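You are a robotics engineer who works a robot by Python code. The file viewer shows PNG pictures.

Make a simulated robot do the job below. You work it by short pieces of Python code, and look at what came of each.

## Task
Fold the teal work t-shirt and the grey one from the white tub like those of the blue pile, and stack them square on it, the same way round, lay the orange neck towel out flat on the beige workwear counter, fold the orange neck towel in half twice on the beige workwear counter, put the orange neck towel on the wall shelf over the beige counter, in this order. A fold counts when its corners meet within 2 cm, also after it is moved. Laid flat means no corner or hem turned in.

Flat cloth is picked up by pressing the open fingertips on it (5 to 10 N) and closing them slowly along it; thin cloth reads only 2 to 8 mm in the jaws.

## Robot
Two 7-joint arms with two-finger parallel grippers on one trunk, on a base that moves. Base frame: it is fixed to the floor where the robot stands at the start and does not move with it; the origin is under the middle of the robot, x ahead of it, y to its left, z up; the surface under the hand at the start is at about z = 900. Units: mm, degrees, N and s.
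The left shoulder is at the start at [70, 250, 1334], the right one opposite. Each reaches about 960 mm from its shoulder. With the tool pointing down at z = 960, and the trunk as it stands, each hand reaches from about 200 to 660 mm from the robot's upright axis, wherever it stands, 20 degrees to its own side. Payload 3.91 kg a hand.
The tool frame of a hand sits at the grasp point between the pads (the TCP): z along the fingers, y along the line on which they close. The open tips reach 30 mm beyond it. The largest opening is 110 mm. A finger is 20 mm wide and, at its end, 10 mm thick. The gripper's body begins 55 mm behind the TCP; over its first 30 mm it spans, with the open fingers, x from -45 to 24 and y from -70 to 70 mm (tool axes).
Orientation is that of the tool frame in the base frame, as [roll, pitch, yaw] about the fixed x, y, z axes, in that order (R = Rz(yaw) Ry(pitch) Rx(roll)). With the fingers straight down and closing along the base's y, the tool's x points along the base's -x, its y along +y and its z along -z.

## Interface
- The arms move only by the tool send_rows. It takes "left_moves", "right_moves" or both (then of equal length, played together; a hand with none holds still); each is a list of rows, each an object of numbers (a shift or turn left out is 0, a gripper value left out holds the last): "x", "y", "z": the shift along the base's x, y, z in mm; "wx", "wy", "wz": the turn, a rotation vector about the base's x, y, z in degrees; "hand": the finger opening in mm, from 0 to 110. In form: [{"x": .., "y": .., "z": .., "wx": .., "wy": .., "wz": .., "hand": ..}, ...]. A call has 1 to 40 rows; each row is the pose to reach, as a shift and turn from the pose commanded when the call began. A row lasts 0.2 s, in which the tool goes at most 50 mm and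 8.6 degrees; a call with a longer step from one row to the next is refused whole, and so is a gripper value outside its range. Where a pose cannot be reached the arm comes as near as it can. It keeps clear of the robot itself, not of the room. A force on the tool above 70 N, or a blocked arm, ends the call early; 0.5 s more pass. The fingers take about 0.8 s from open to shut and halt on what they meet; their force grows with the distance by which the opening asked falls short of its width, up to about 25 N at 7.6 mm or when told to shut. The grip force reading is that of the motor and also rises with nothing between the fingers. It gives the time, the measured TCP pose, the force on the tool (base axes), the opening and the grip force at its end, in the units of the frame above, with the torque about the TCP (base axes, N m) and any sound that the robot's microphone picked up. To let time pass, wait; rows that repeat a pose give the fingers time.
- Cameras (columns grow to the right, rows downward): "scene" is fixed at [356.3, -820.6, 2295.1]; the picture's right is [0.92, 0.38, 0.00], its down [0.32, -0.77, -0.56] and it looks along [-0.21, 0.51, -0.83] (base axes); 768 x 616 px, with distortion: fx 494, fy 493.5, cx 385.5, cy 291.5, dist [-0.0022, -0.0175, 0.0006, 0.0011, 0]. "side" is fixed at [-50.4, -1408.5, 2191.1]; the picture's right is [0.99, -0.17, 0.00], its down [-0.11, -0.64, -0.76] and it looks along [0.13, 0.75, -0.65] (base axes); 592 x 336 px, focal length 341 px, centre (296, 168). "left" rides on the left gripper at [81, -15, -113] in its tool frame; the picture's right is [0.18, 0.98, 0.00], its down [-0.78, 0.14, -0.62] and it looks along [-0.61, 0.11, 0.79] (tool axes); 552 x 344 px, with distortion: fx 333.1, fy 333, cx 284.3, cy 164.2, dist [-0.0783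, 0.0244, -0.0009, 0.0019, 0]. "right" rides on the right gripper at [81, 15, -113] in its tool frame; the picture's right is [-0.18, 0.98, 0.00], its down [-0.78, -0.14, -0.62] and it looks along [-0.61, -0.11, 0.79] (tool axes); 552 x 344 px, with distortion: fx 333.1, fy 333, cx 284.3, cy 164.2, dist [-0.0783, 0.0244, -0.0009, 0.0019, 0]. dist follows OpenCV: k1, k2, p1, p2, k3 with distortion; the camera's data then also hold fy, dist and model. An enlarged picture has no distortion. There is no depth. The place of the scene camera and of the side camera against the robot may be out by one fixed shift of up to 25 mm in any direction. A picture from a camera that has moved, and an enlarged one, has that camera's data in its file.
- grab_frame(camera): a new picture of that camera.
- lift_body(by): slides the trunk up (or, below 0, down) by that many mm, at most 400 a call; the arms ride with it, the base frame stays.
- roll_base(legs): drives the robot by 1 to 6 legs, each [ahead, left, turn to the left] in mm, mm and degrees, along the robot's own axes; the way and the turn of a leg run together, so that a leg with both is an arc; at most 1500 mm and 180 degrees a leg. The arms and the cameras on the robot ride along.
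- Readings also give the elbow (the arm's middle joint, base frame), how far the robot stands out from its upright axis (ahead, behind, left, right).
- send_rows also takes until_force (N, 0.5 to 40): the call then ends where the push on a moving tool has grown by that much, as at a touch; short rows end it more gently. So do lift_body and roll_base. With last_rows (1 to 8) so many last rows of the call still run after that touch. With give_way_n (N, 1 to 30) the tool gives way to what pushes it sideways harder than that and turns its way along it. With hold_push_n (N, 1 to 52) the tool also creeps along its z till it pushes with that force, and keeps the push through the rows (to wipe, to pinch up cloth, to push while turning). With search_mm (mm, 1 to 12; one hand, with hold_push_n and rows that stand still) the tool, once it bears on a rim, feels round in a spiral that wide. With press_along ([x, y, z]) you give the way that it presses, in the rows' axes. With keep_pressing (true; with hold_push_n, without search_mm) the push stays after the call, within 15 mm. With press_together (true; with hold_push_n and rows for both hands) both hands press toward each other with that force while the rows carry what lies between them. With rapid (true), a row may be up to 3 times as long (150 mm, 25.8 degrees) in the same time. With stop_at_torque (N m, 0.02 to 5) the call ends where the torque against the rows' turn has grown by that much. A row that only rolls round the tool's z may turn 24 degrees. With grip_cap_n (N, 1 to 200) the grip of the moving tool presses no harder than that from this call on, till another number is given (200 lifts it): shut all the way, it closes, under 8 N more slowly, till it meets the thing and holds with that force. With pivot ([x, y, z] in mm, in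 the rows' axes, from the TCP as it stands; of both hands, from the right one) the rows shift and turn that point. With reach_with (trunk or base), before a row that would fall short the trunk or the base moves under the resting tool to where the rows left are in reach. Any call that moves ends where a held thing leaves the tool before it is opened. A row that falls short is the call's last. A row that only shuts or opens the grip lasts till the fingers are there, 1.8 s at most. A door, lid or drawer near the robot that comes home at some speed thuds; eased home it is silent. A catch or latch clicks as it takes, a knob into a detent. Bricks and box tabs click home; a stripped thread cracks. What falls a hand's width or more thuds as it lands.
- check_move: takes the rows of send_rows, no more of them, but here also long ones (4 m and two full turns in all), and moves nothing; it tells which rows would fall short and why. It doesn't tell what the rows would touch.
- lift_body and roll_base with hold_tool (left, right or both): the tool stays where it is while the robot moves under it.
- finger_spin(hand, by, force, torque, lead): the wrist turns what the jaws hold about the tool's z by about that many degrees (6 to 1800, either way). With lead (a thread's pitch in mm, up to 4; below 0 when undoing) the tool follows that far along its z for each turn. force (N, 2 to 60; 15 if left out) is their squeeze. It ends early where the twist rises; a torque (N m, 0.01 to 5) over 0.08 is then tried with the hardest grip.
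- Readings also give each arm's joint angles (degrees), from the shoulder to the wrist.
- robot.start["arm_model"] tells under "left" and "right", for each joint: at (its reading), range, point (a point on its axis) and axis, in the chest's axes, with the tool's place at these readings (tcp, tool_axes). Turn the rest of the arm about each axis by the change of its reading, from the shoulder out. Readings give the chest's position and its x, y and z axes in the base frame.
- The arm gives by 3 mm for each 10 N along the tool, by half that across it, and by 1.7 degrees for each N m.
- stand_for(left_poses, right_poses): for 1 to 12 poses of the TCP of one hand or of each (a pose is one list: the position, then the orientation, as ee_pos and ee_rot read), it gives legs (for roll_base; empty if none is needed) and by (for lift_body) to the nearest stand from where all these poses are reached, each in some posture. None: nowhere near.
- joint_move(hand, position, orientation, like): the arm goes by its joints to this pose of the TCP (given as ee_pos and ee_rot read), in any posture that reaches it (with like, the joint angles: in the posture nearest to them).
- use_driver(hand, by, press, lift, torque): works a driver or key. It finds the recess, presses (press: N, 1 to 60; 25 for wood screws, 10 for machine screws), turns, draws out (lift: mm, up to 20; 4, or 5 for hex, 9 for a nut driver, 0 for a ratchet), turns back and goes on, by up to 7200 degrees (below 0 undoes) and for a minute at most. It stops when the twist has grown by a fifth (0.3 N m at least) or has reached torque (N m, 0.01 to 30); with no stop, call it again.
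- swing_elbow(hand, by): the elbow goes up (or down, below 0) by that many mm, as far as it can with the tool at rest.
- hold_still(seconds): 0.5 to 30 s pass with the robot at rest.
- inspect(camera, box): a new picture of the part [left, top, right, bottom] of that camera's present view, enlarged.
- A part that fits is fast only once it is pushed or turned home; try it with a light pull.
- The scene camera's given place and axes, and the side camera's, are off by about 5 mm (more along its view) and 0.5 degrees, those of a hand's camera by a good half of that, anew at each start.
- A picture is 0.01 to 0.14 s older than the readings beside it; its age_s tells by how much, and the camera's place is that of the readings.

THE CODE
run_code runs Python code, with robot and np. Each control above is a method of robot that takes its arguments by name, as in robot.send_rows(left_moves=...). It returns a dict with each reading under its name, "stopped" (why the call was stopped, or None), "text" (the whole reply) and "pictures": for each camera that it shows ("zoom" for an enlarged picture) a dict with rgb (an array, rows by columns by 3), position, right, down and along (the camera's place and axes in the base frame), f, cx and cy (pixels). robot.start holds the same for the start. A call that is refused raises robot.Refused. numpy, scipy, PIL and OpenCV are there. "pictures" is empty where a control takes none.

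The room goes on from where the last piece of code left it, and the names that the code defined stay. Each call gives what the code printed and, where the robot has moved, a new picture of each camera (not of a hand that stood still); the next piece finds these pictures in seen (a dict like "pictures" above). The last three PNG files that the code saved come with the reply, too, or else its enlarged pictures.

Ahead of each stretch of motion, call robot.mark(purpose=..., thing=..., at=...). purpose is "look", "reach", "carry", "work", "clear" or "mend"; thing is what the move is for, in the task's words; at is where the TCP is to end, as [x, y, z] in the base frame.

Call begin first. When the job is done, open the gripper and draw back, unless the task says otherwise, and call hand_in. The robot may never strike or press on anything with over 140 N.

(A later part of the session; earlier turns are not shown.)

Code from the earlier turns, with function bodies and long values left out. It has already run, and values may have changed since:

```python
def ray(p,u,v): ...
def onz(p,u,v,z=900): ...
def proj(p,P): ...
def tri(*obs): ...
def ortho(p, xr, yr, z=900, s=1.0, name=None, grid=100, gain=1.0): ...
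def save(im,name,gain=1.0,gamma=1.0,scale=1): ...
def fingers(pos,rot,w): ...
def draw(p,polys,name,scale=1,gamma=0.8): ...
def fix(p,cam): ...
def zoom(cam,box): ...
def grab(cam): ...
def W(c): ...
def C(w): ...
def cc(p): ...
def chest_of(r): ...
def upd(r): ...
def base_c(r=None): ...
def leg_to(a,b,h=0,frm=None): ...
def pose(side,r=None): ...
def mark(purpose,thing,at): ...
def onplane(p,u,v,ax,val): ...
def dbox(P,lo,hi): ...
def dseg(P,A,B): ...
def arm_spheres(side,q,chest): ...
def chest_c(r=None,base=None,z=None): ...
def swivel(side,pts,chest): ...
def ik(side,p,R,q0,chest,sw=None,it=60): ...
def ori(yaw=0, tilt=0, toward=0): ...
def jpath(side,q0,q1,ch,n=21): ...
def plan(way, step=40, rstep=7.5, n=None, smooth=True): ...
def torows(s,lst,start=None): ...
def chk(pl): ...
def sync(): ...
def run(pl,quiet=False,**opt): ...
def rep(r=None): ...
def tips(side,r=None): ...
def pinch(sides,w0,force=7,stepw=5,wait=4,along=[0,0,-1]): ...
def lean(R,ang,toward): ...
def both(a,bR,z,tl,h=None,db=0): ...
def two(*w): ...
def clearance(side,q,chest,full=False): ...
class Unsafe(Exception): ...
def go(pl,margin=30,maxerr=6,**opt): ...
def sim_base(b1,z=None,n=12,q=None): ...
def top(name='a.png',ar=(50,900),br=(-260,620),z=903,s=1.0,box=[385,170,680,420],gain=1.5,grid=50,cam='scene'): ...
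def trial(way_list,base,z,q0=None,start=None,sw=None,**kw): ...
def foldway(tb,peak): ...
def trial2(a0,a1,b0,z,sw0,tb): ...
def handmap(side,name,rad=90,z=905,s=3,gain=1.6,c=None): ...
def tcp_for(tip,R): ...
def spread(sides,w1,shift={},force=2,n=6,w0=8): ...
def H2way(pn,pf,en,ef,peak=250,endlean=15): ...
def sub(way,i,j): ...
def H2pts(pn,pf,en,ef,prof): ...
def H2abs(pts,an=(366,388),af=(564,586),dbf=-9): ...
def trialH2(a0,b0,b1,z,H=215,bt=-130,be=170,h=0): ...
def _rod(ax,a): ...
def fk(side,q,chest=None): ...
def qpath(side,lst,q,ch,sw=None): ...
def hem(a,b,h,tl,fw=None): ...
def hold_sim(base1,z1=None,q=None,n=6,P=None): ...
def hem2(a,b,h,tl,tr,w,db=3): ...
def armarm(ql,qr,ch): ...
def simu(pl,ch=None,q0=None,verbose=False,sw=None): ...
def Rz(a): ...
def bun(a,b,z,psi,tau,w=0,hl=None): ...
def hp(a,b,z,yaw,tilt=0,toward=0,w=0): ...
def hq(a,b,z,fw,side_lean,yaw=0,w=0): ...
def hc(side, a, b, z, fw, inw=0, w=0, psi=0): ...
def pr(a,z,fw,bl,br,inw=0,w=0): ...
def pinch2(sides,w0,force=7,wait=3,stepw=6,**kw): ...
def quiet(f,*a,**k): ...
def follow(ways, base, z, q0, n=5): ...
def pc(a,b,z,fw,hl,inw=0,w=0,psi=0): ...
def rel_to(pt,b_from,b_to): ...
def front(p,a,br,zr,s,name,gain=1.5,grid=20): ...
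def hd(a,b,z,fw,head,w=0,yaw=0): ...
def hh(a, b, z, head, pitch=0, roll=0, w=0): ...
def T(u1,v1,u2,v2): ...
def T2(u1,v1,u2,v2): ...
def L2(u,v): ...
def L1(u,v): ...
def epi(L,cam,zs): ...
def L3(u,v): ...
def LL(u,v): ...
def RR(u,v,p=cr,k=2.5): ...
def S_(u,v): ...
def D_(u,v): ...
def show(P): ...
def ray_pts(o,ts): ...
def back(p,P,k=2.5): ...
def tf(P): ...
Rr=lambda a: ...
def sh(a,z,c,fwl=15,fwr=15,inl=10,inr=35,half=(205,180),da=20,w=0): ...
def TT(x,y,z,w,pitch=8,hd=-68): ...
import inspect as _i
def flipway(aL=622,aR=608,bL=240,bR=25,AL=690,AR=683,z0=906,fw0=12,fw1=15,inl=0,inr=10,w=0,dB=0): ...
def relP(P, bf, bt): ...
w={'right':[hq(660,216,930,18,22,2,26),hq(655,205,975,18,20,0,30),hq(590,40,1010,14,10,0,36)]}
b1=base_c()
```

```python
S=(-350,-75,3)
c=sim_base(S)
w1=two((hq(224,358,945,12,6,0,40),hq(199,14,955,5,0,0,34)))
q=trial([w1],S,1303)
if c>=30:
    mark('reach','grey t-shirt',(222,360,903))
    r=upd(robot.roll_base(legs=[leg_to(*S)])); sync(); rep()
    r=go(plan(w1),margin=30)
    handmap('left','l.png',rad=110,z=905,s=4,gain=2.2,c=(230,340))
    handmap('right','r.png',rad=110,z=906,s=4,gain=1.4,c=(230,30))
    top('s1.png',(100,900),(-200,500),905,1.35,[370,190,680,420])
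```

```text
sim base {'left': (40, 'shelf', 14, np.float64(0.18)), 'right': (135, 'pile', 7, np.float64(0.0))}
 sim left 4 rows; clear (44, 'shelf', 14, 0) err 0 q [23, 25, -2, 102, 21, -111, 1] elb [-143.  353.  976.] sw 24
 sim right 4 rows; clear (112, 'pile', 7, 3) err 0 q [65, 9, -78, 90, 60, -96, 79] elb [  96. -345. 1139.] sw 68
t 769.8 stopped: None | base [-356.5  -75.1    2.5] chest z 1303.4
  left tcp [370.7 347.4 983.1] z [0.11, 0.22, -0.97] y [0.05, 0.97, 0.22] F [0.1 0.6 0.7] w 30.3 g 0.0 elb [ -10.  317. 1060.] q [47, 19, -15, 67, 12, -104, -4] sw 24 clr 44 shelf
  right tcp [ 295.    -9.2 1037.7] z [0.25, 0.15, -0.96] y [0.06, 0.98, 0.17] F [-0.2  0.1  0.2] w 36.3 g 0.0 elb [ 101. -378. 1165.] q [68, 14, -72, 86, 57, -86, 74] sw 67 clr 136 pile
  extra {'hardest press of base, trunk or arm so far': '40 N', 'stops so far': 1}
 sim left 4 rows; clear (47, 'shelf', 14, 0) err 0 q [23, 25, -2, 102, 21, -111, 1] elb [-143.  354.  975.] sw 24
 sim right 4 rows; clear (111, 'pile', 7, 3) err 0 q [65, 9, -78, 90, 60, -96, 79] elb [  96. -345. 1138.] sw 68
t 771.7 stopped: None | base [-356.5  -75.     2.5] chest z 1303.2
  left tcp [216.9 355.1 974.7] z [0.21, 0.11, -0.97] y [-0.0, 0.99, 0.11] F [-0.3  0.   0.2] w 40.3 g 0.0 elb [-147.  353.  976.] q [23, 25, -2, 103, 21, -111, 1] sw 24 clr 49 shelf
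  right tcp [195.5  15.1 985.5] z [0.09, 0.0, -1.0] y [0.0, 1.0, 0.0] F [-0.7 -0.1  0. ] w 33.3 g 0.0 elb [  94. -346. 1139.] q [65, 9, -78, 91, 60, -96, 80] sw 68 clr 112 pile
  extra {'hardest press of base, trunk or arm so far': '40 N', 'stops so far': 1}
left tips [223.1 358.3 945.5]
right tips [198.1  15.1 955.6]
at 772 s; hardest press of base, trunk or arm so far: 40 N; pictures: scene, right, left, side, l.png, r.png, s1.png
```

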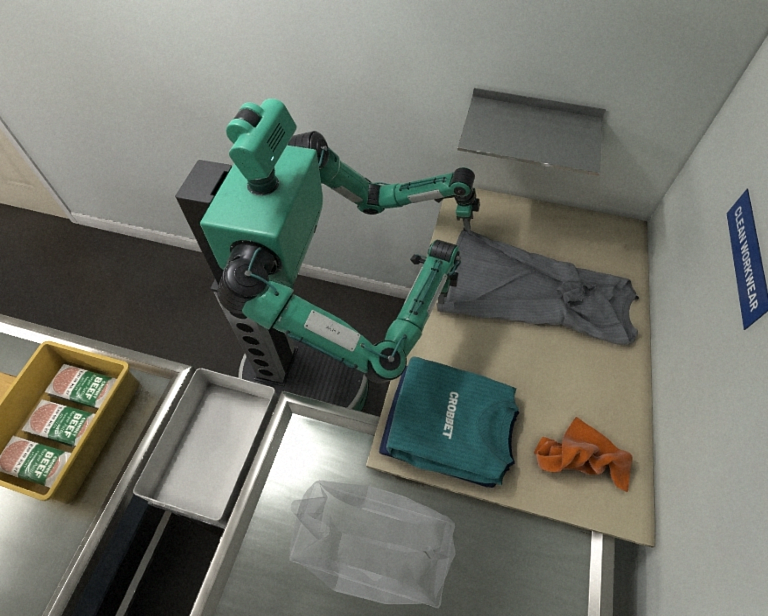

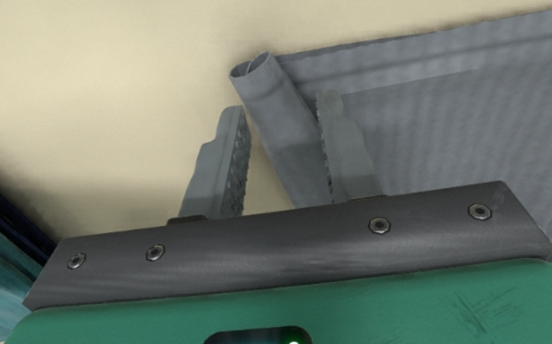

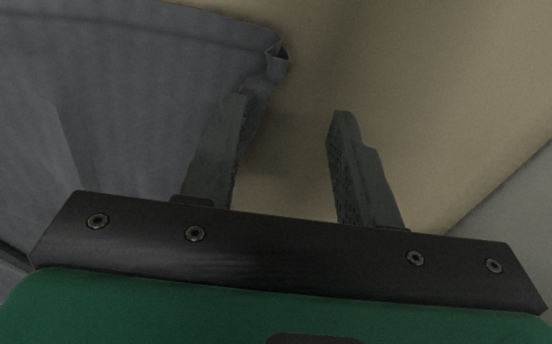

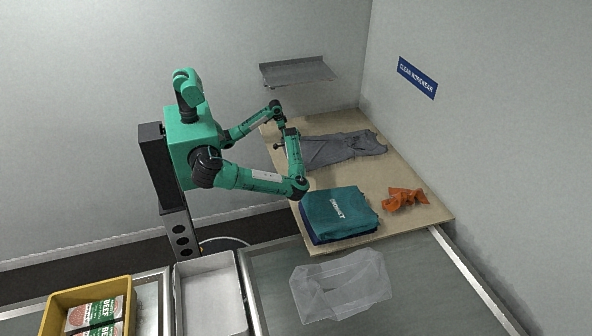

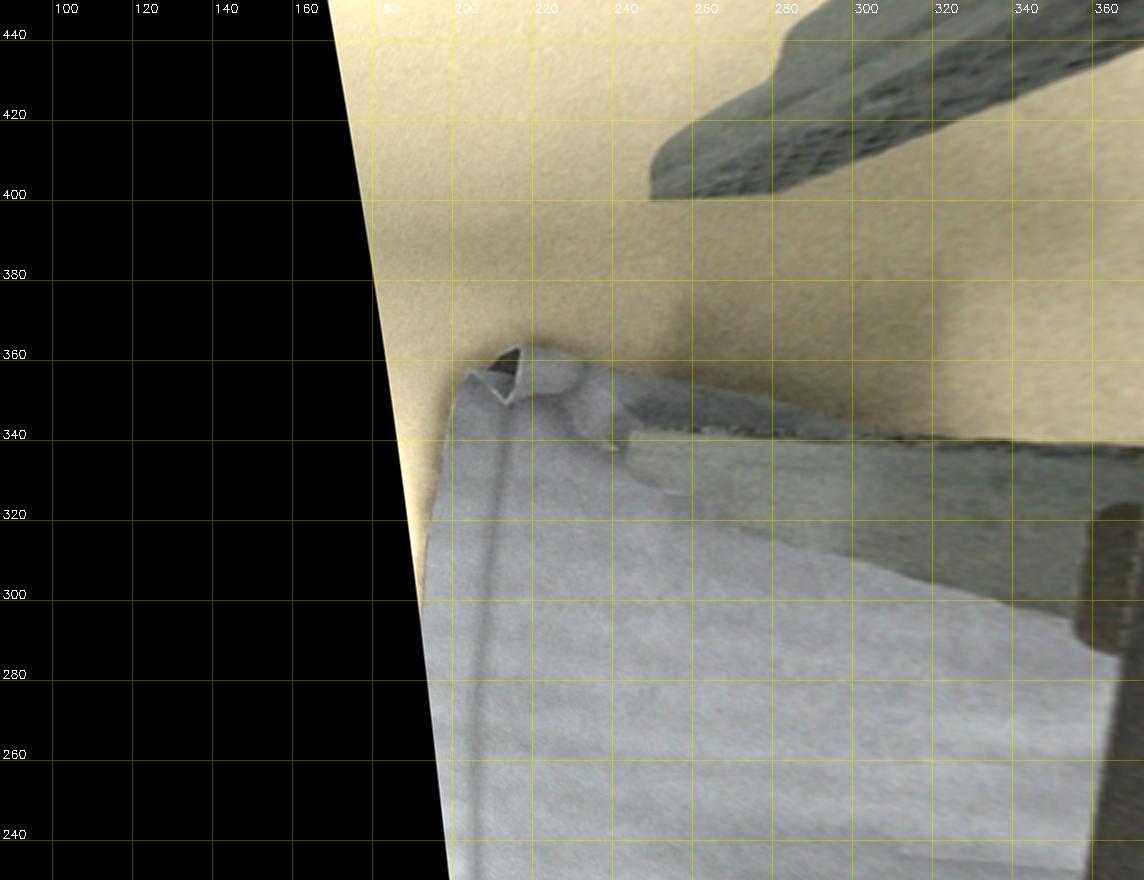

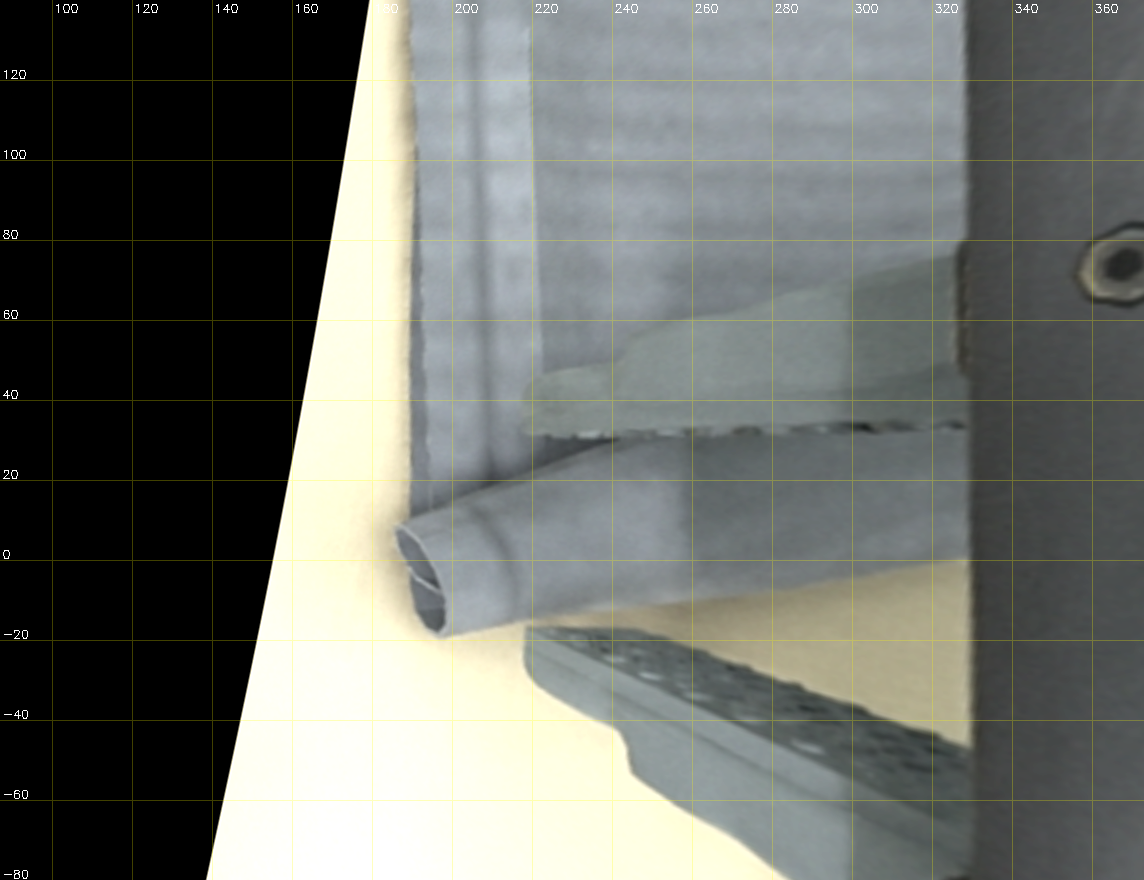

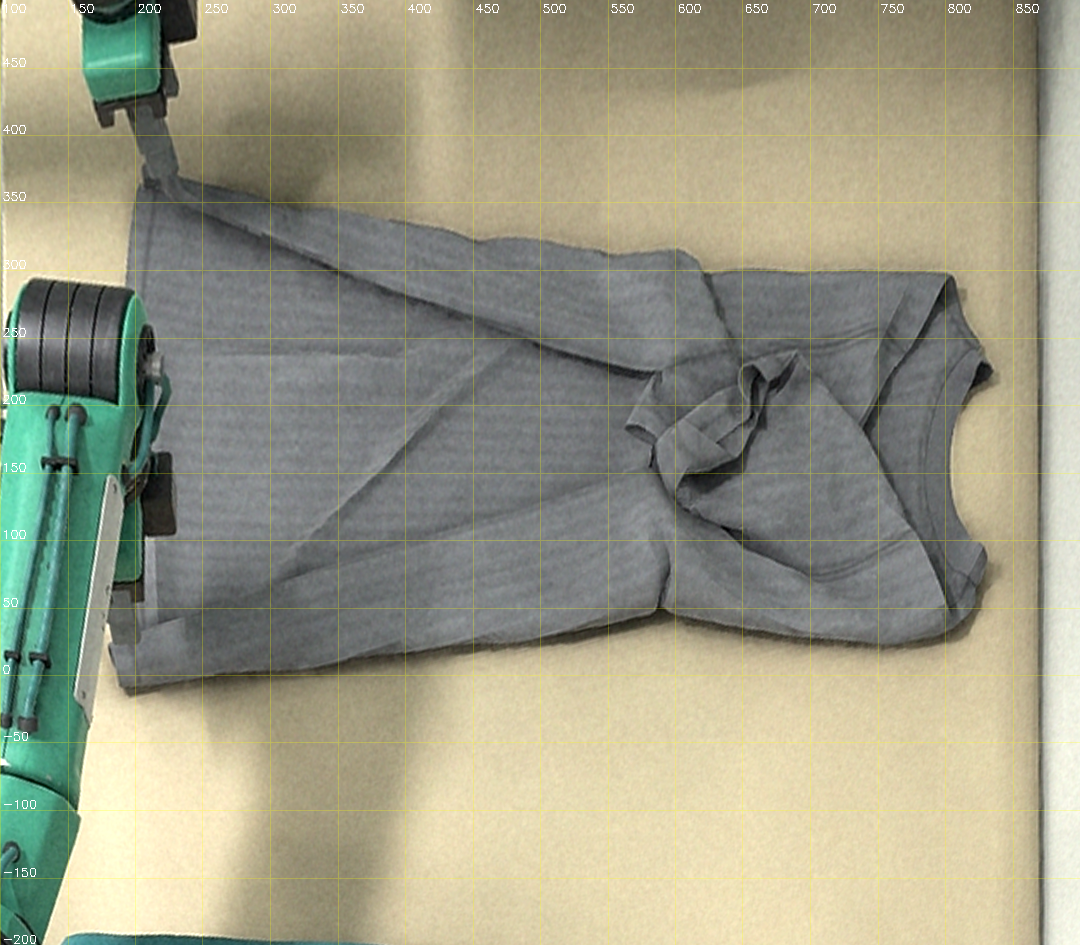

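```python
p=zoom('right',[205,30,325,110]); save(p['rgb'],'r.png',gain=1.6,scale=2); pr_=cc(p)
p=zoom('left',[225,15,325,95]); save(p['rgb'],'l.png',gain=2.8,scale=2); pl_=cc(p)
p=zoom('scene',[425,285,475,325]); save(p['rgb'],'s.png',gain=1.6,scale=1.3); ps_=cc(p)
```

```text
at 772 s; hardest press of base, trunk or arm so far: 40 N; pictures: r.png, l.png, s.png
```

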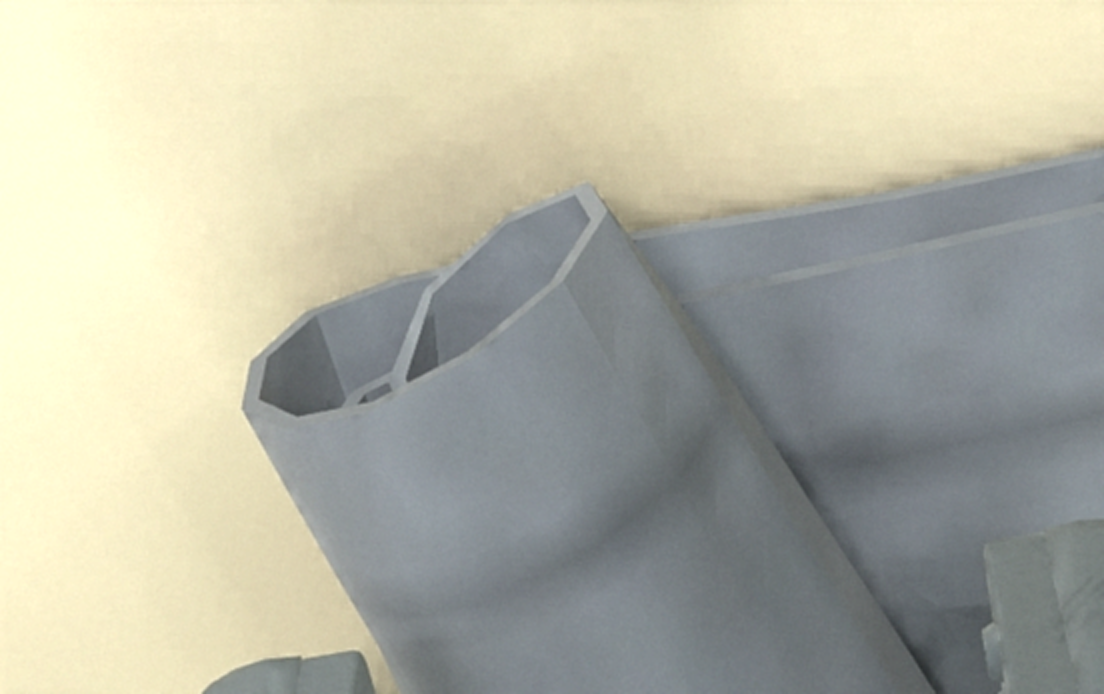

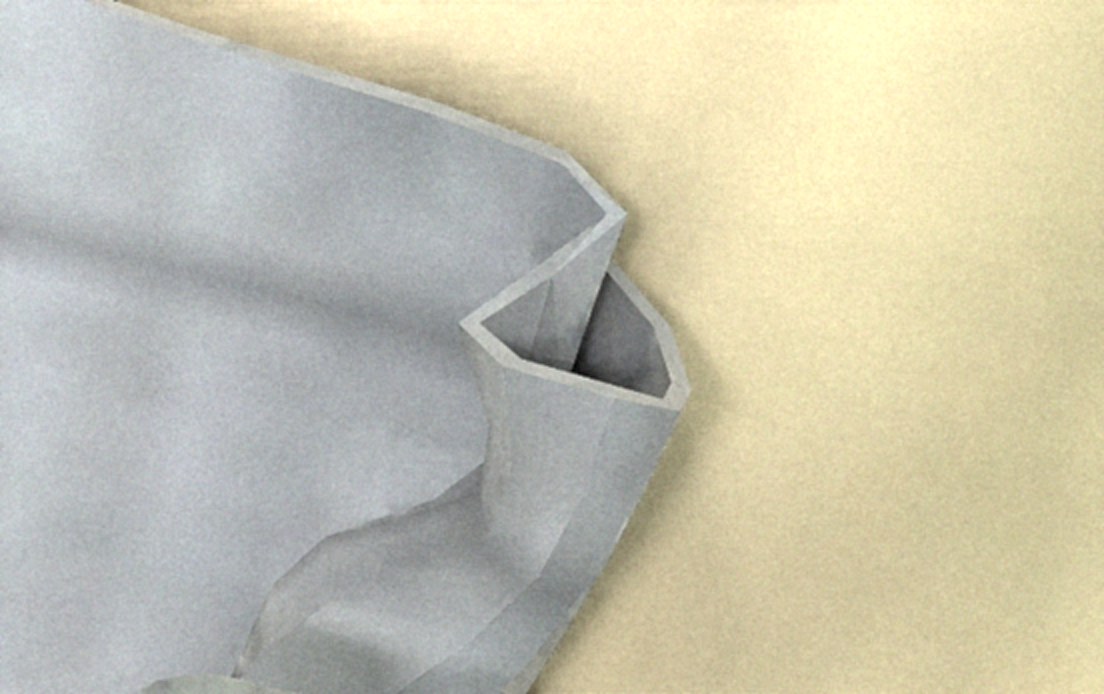

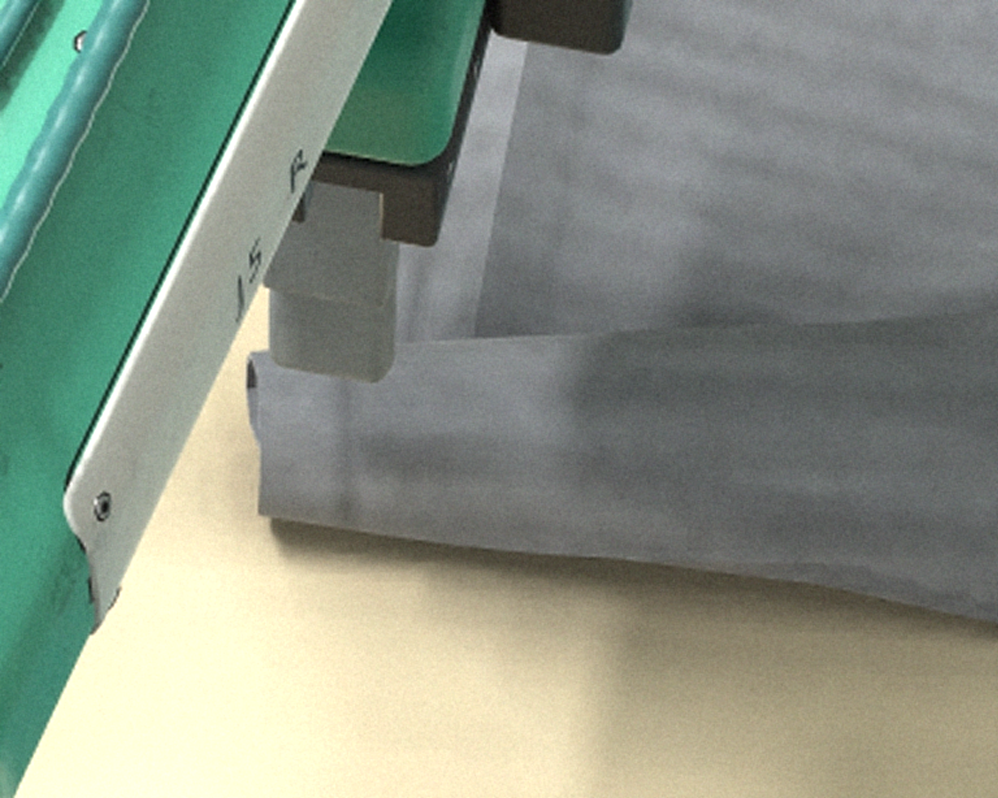

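```python
print(tri((pr_,588/2,185/2),(ps_,252/1.3,352/1.3)))
print(tri((pr_,243/2,408/2),(ps_,259/1.3,512/1.3)))
r=go(plan(two((hq(221,353,918,5,0,-6,38),hq(200,10,925,2,0,8,38))),step=20),margin=28)
r=go(plan(two((hq(221,353,905,4,0,-6,38),hq(200,10,907,2,0,8,38))),n=3),margin=28,until_force=2.5)
print(tips('left'),tips('right'))
save(grab('left')['rgb'],'l.png',scale=2,gain=2)
save(grab('right')['rgb'],'r.png',scale=2,gain=1.3)
```

```text
(array([180.3,  11.1, 921.8]), [1.615998041493815, 1.6159980414938777])
(array([190.3, -16.6, 918.1]), [1.0193003762627975, 1.0193003762628077])
 sim left 2 rows; clear (62, 'shelf', 14, 0) err 0 q [25, 24, -2, 95, 26, -113, -5] elb [-134.  353.  980.] sw 24
 sim right 2 rows; clear (89, 'counter', 17, 1) err 0 q [64, 9, -80, 87, 62, -93, 69] elb [  92. -346. 1131.] sw 68
t 773.3 stopped: None | base [-356.5  -75.     2.5] chest z 1303.2
  left tcp [219.3 352.8 947.3] z [0.09, -0.0, -1.0] y [0.1, 0.99, 0.01] F [-0.5  0.5  0.7] w 37.4 g 0.0 elb [-136.  353.  980.] q [24, 25, -2, 95, 26, -113, -4] sw 24 clr 73 shelf
  right tcp [199.6  10.  954.6] z [0.04, -0.0, -1.0] y [-0.14, 0.99, -0.01] F [-0.9 -0.7  0.3] w 38.5 g 0.2 elb [  90. -348. 1130.] q [64, 9, -80, 87, 61, -94, 69] sw 68 clr 91 counter
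  extra {'hardest press of base, trunk or arm so far': '40 N', 'stops so far': 1}
 sim left 3 rows; clear (69, 'counter', 18, 2) err 0 q [24, 24, -3, 93, 26, -112, -5] elb [-135.  352.  978.] sw 25
 sim right 3 rows; clear (71, 'counter', 17, 2) err 0 q [62, 9, -80, 85, 61, -92, 68] elb [  87. -345. 1122.] sw 68
t 774.6 stopped: None | base [-356.5  -75.     2.5] chest z 1303.2
  left tcp [218.7 352.4 935.3] z [0.07, -0.0, -1.0] y [0.11, 0.99, 0.01] F [-0.4 -0.   0.2] w 37.4 g 0.1 elb [-138.  351.  979.] q [24, 24, -2, 94, 26, -112, -5] sw 24 clr 72 counter
  right tcp [199.5   9.7 937.2] z [0.03, 0.0, -1.0] y [-0.14, 0.99, -0.0] F [-0.3  0.1  1. ] w 38.5 g 0.0 elb [  86. -348. 1122.] q [62, 9, -80, 86, 61, -92, 68] sw 68 clr 74 counter
  extra {'hardest press of base, trunk or arm so far': '40 N', 'stops so far': 1}
[220.7 352.3 905.4] [200.5   9.8 907.2]
at 775 s; hardest press of base, trunk or arm so far: 40 N; pictures: scene, right, left, side, l.png, r.png
```

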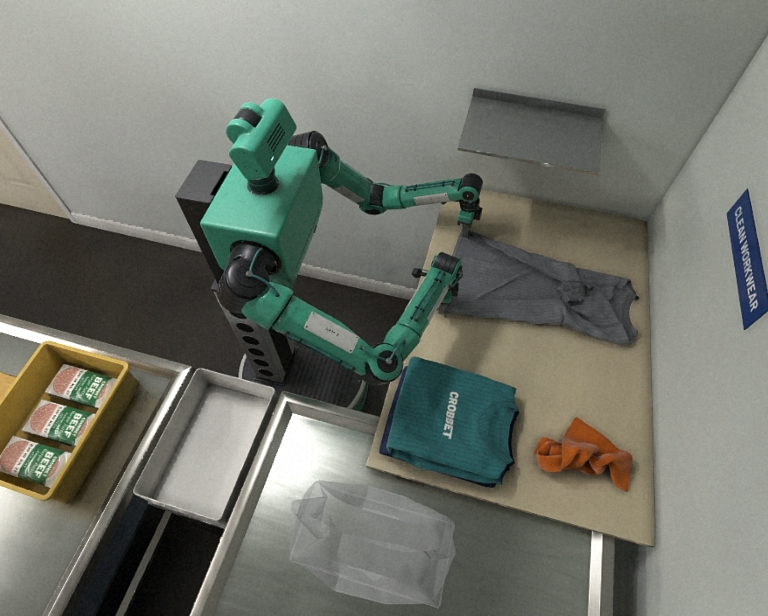

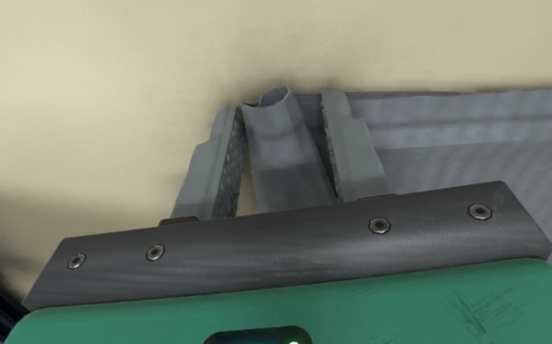

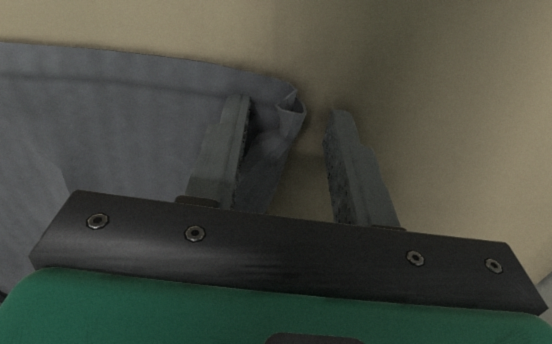

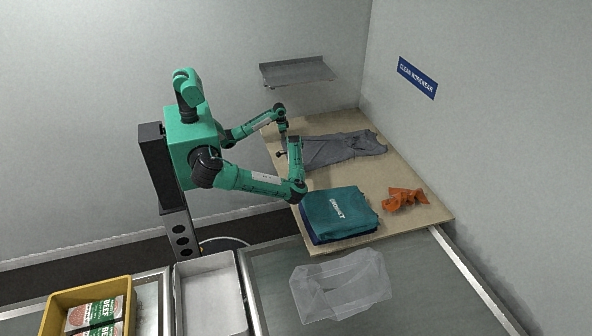

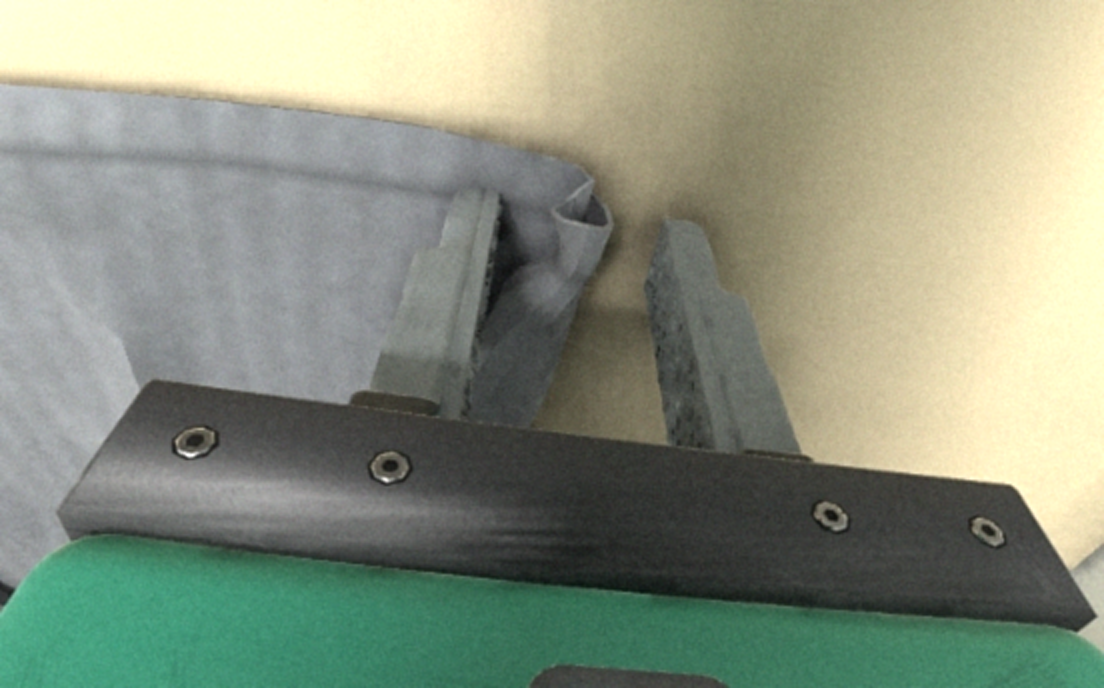

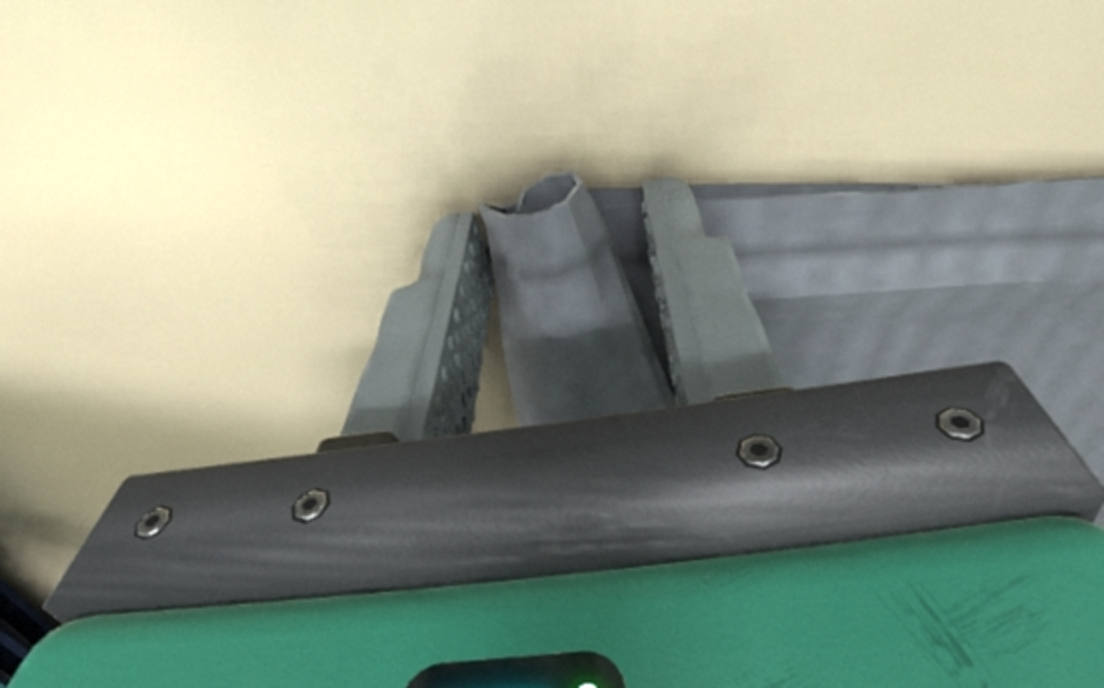

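```python
r=upd(robot.send_rows(left_moves=[{'hand':w} for w in (28,18,8,0,0)],right_moves=[{'z':2,'hand':w} for w in (28,18,8,0,0)],grip_cap_n=22)); sync(); rep()
mark('work','grey t-shirt',(180,215,916))
w3=two((hq(214,345,935,7,6,-4,0),hq(196,18,925,2,-2,6,0)),(hq(198,300,968,10,4,0,0),hq(186,42,940,2,0,2,0)),(hq(184,255,958,8,-4,0,0),hq(178,68,938,2,8,0,0)))
r=go(plan(w3,step=18),margin=28)
top('s1.png',(100,900),(-200,500),905,1.35,[370,190,680,420])
save(grab('left')['rgb'],'l.png',scale=2,gain=2)
save(grab('right')['rgb'],'r.png',scale=2,gain=1.3)
```

```text
t 776.1 stopped: stopped in row 3 (right hand): the held thing left the tool; the commanded pose is now the measured one | base [-356.5  -75.1    2.5] chest z 1303.2
  left tcp [219.3 352.7 935.1] z [0.07, -0.01, -1.0] y [0.11, 0.99, 0.0] F [-0.3  0.6  0.8] w 7.8 g 0.1 elb [-137.  351.  979.] q [24, 24, -2, 94, 26, -112, -5] sw 24 clr 71 counter
  right tcp [199.4   9.5 939.5] z [0.04, 0.0, -1.0] y [-0.14, 0.99, -0.01] F [-0.4  0.   1. ] w 7.4 g 7.9 elb [  87. -348. 1123.] q [63, 9, -80, 86, 60, -92, 68] sw 68 clr 76 counter
  extra {'left_mean force': [-0.31, 0.5, 0.83], 'right_mean force': [-0.5, -0.3, 0.95], 'hardest press of base, trunk or arm so far': '40 N', 'stops so far': 1, 'stopped in row 3 (right hand)': 'the held thing left the tool; the commanded pose is now the measured one'}
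 sim left 8 rows; clear (37, 'shelf', 14, 4) err 3 q [23, 29, -13, 110, 39, -114, 23] elb [-147.  379.  988.] sw 33
 sim right 8 rows; clear (82, 'counter', 17, 0) err 0 q [61, 5, -76, 87, 60, -90, 79] elb [  83. -320. 1114.] sw 63
t 778.4 stopped: None | base [-356.5  -75.     2.5] chest z 1303.4
  left tcp [179.5 256.9 988.3] z [0.14, -0.07, -0.99] y [0.0, 1.0, -0.07] F [-0.1  0.8  0.5] w 2.6 g 24.8 elb [-150.  391.  997.] q [24, 32, -15, 111, 42, -113, 25] sw 36 clr 51 shelf
  right tcp [177.1  63.9 968.3] z [0.03, 0.14, -0.99] y [-0.0, 0.99, 0.14] F [-1.   0.   0.5] w 6.3 g 22.9 elb [  82. -321. 1114.] q [61, 6, -76, 88, 60, -90, 79] sw 62 clr 90 pile
  extra {'hardest press of base, trunk or arm so far': '40 N', 'stops so far': 1}
at 780 s; hardest press of base, trunk or arm so far: 40 N; pictures: scene, right, left, side, s1.png, l.png, r.png
```

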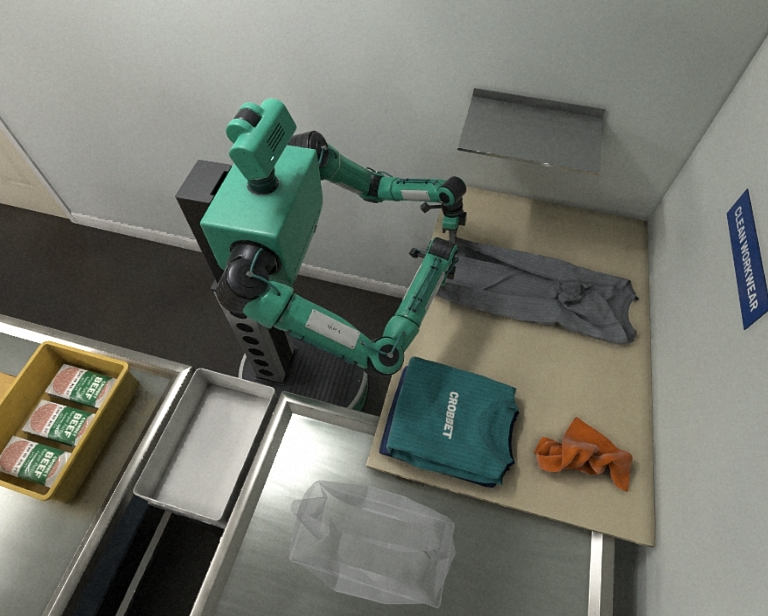

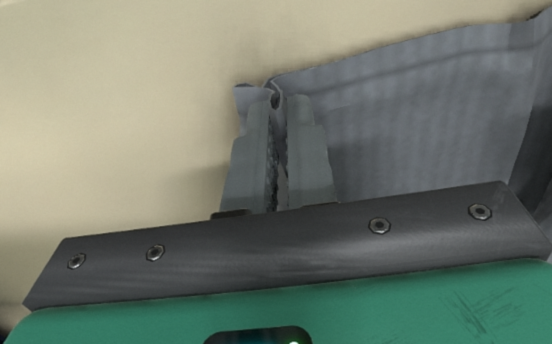

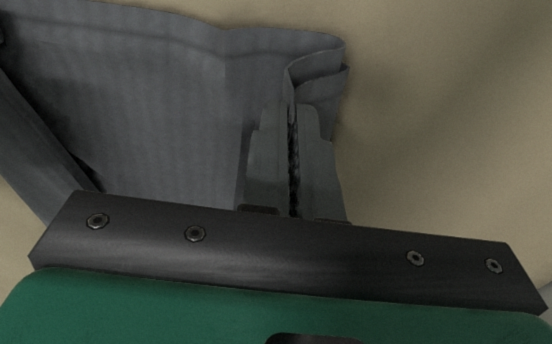

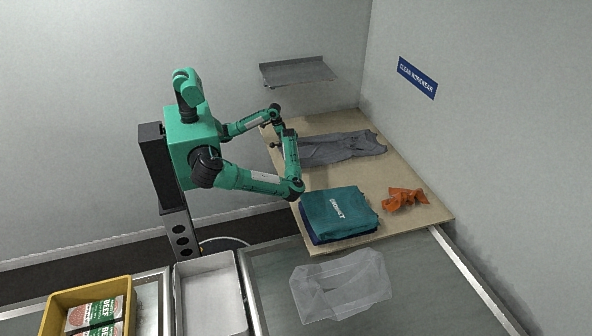

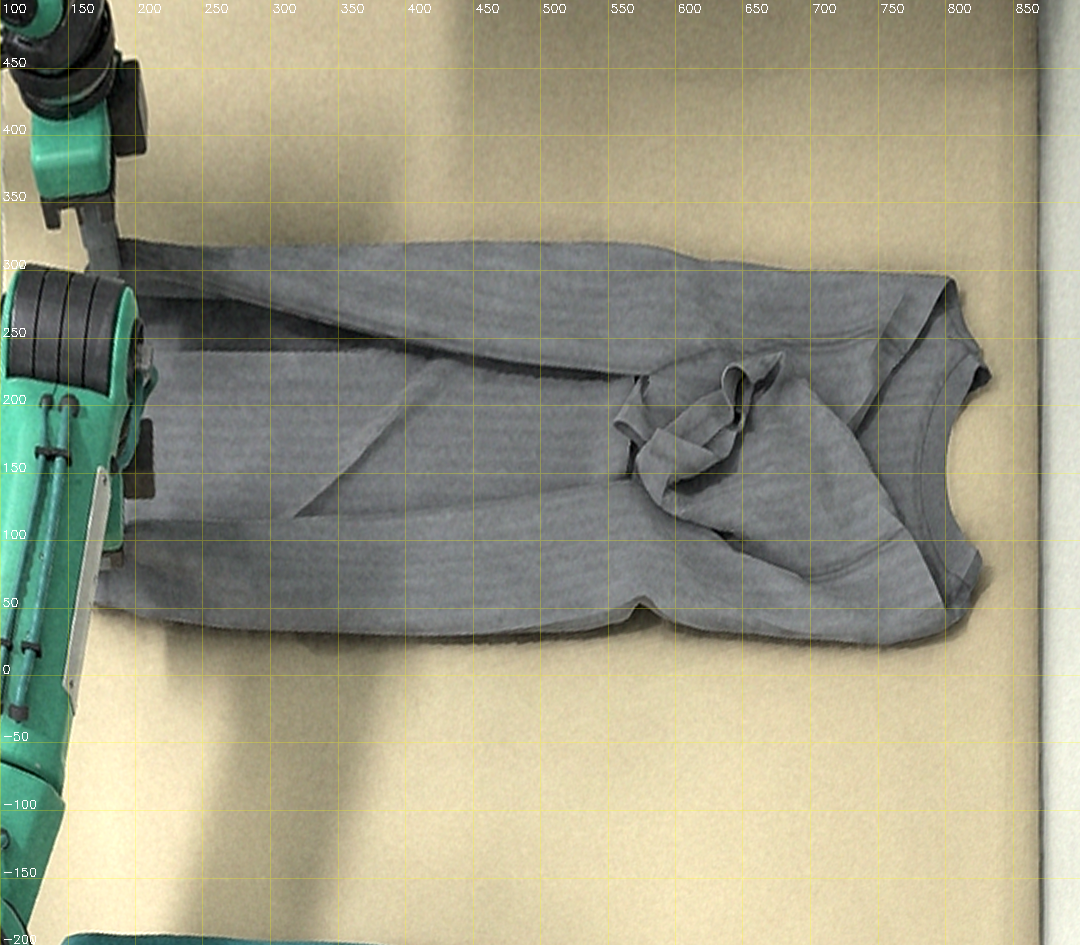

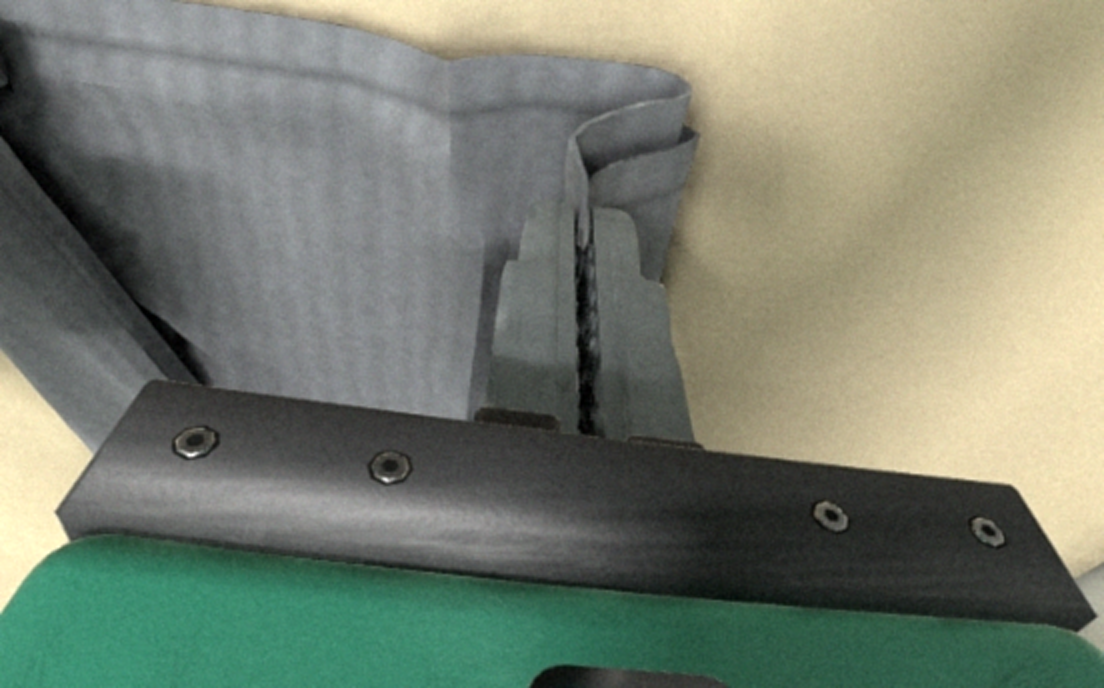

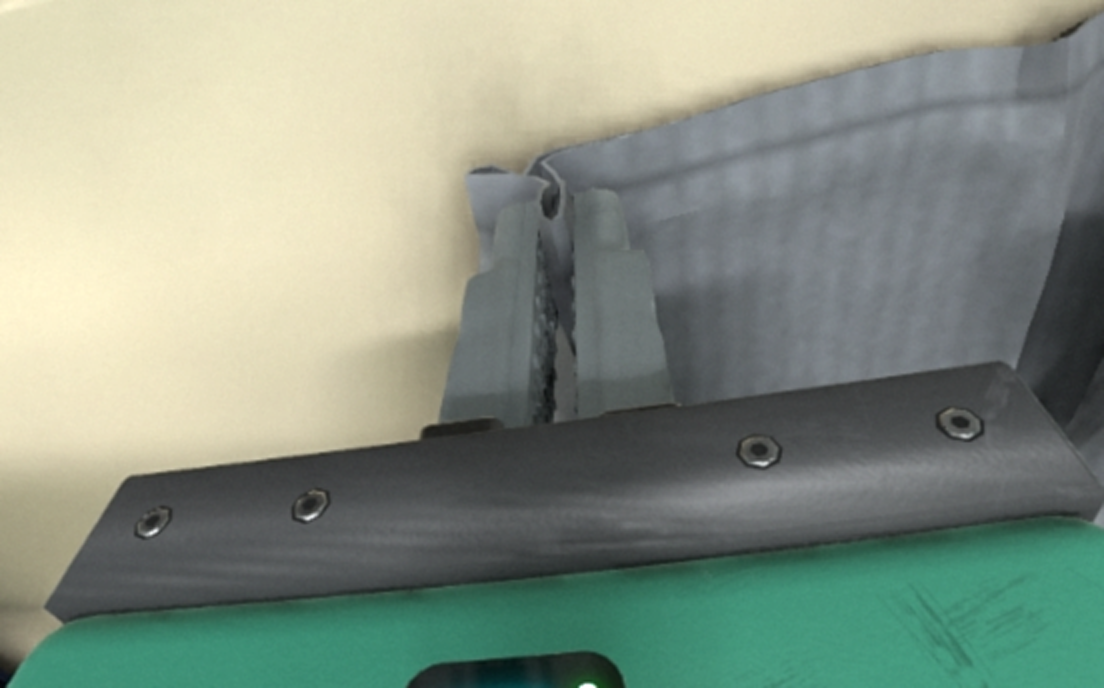

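```python
handmap('left','l.png',rad=110,z=908,s=4,gain=2.2,c=(230,230))
handmap('right','r.png',rad=110,z=908,s=4,gain=1.4,c=(230,100))
```

```text
left tips [183.6 254.8 958.6]
right tips [177.9  68.1 938.6]
at 780 s; hardest press of base, trunk or arm so far: 40 N; pictures: l.png, r.png
```

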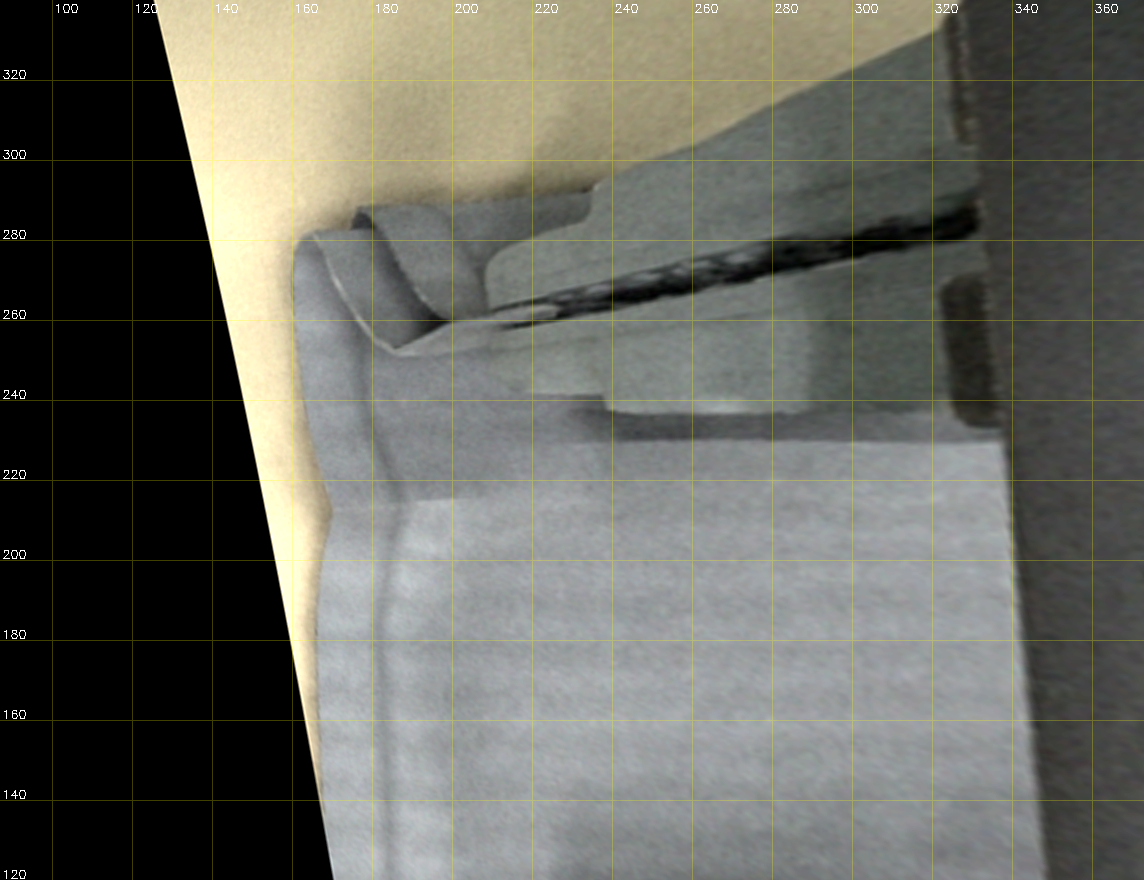

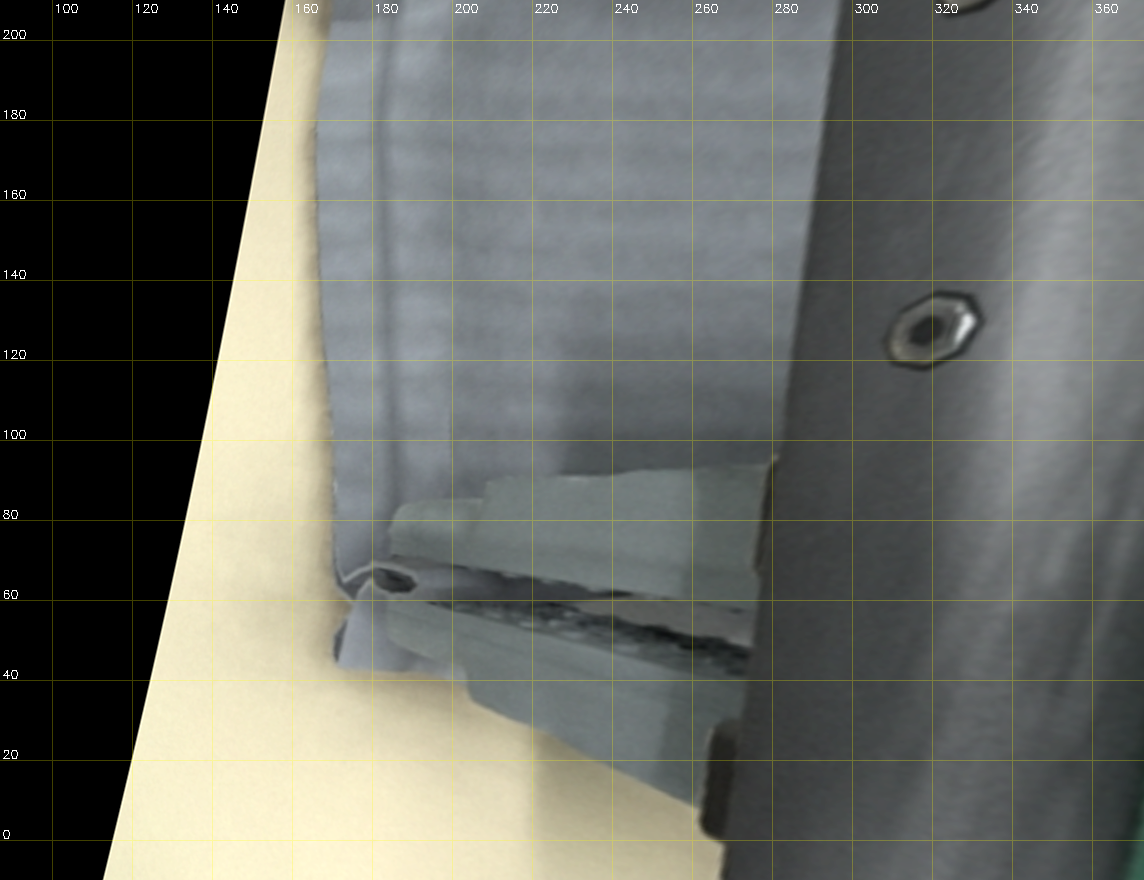

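```python
w3=two((hq(182,300,955,9,3,0,0),hq(177,25,935,2,0,0,0)),(hq(181,350,922,6,6,0,0),hq(176,-18,918,2,-5,0,0)))
r=go(plan(w3,step=18),margin=28)
top('s1.png',(100,900),(-200,500),905,1.35,[370,190,680,420])
save(grab('left')['rgb'],'l.png',scale=2,gain=2)
save(grab('right')['rgb'],'r.png',scale=2,gain=1.3)
```

```text
sim left 6 rows; clear (47, 'shelf', 14, 2) err 0 q [22, 39, -16, 105, 38, -108, 17] elb [-175.  435. 1018.] sw 45
 sim right 6 rows; clear (79, 'counter', 17, 5) err 0 q [62, 11, -80, 91, 60, -98, 79] elb [  85. -360. 1121.] sw 68
t 781.6 stopped: None | base [-356.5  -75.     2.5] chest z 1303.1
  left tcp [177.8 347.7 950.8] z [0.11, 0.1, -0.99] y [0.0, 0.99, 0.11] F [-0.1  0.2  0.6] w 2.6 g 25.4 elb [-178.  471. 1057.] q [25, 47, -25, 105, 45, -102, 24] sw 55 clr 57 lwall
  right tcp [174.8 -15.6 947.3] z [0.04, -0.09, -1.0] y [0.0, 1.0, -0.09] F [-0.5  0.8  0.8] w 6.3 g 23.0 elb [  83. -362. 1120.] q [62, 11, -80, 92, 59, -99, 80] sw 68 clr 80 counter
  extra {'hardest press of base, trunk or arm so far': '40 N', 'stops so far': 1}
at 785 s; hardest press of base, trunk or arm so far: 40 N; pictures: scene, right, left, side, s1.png, l.png, r.png
```

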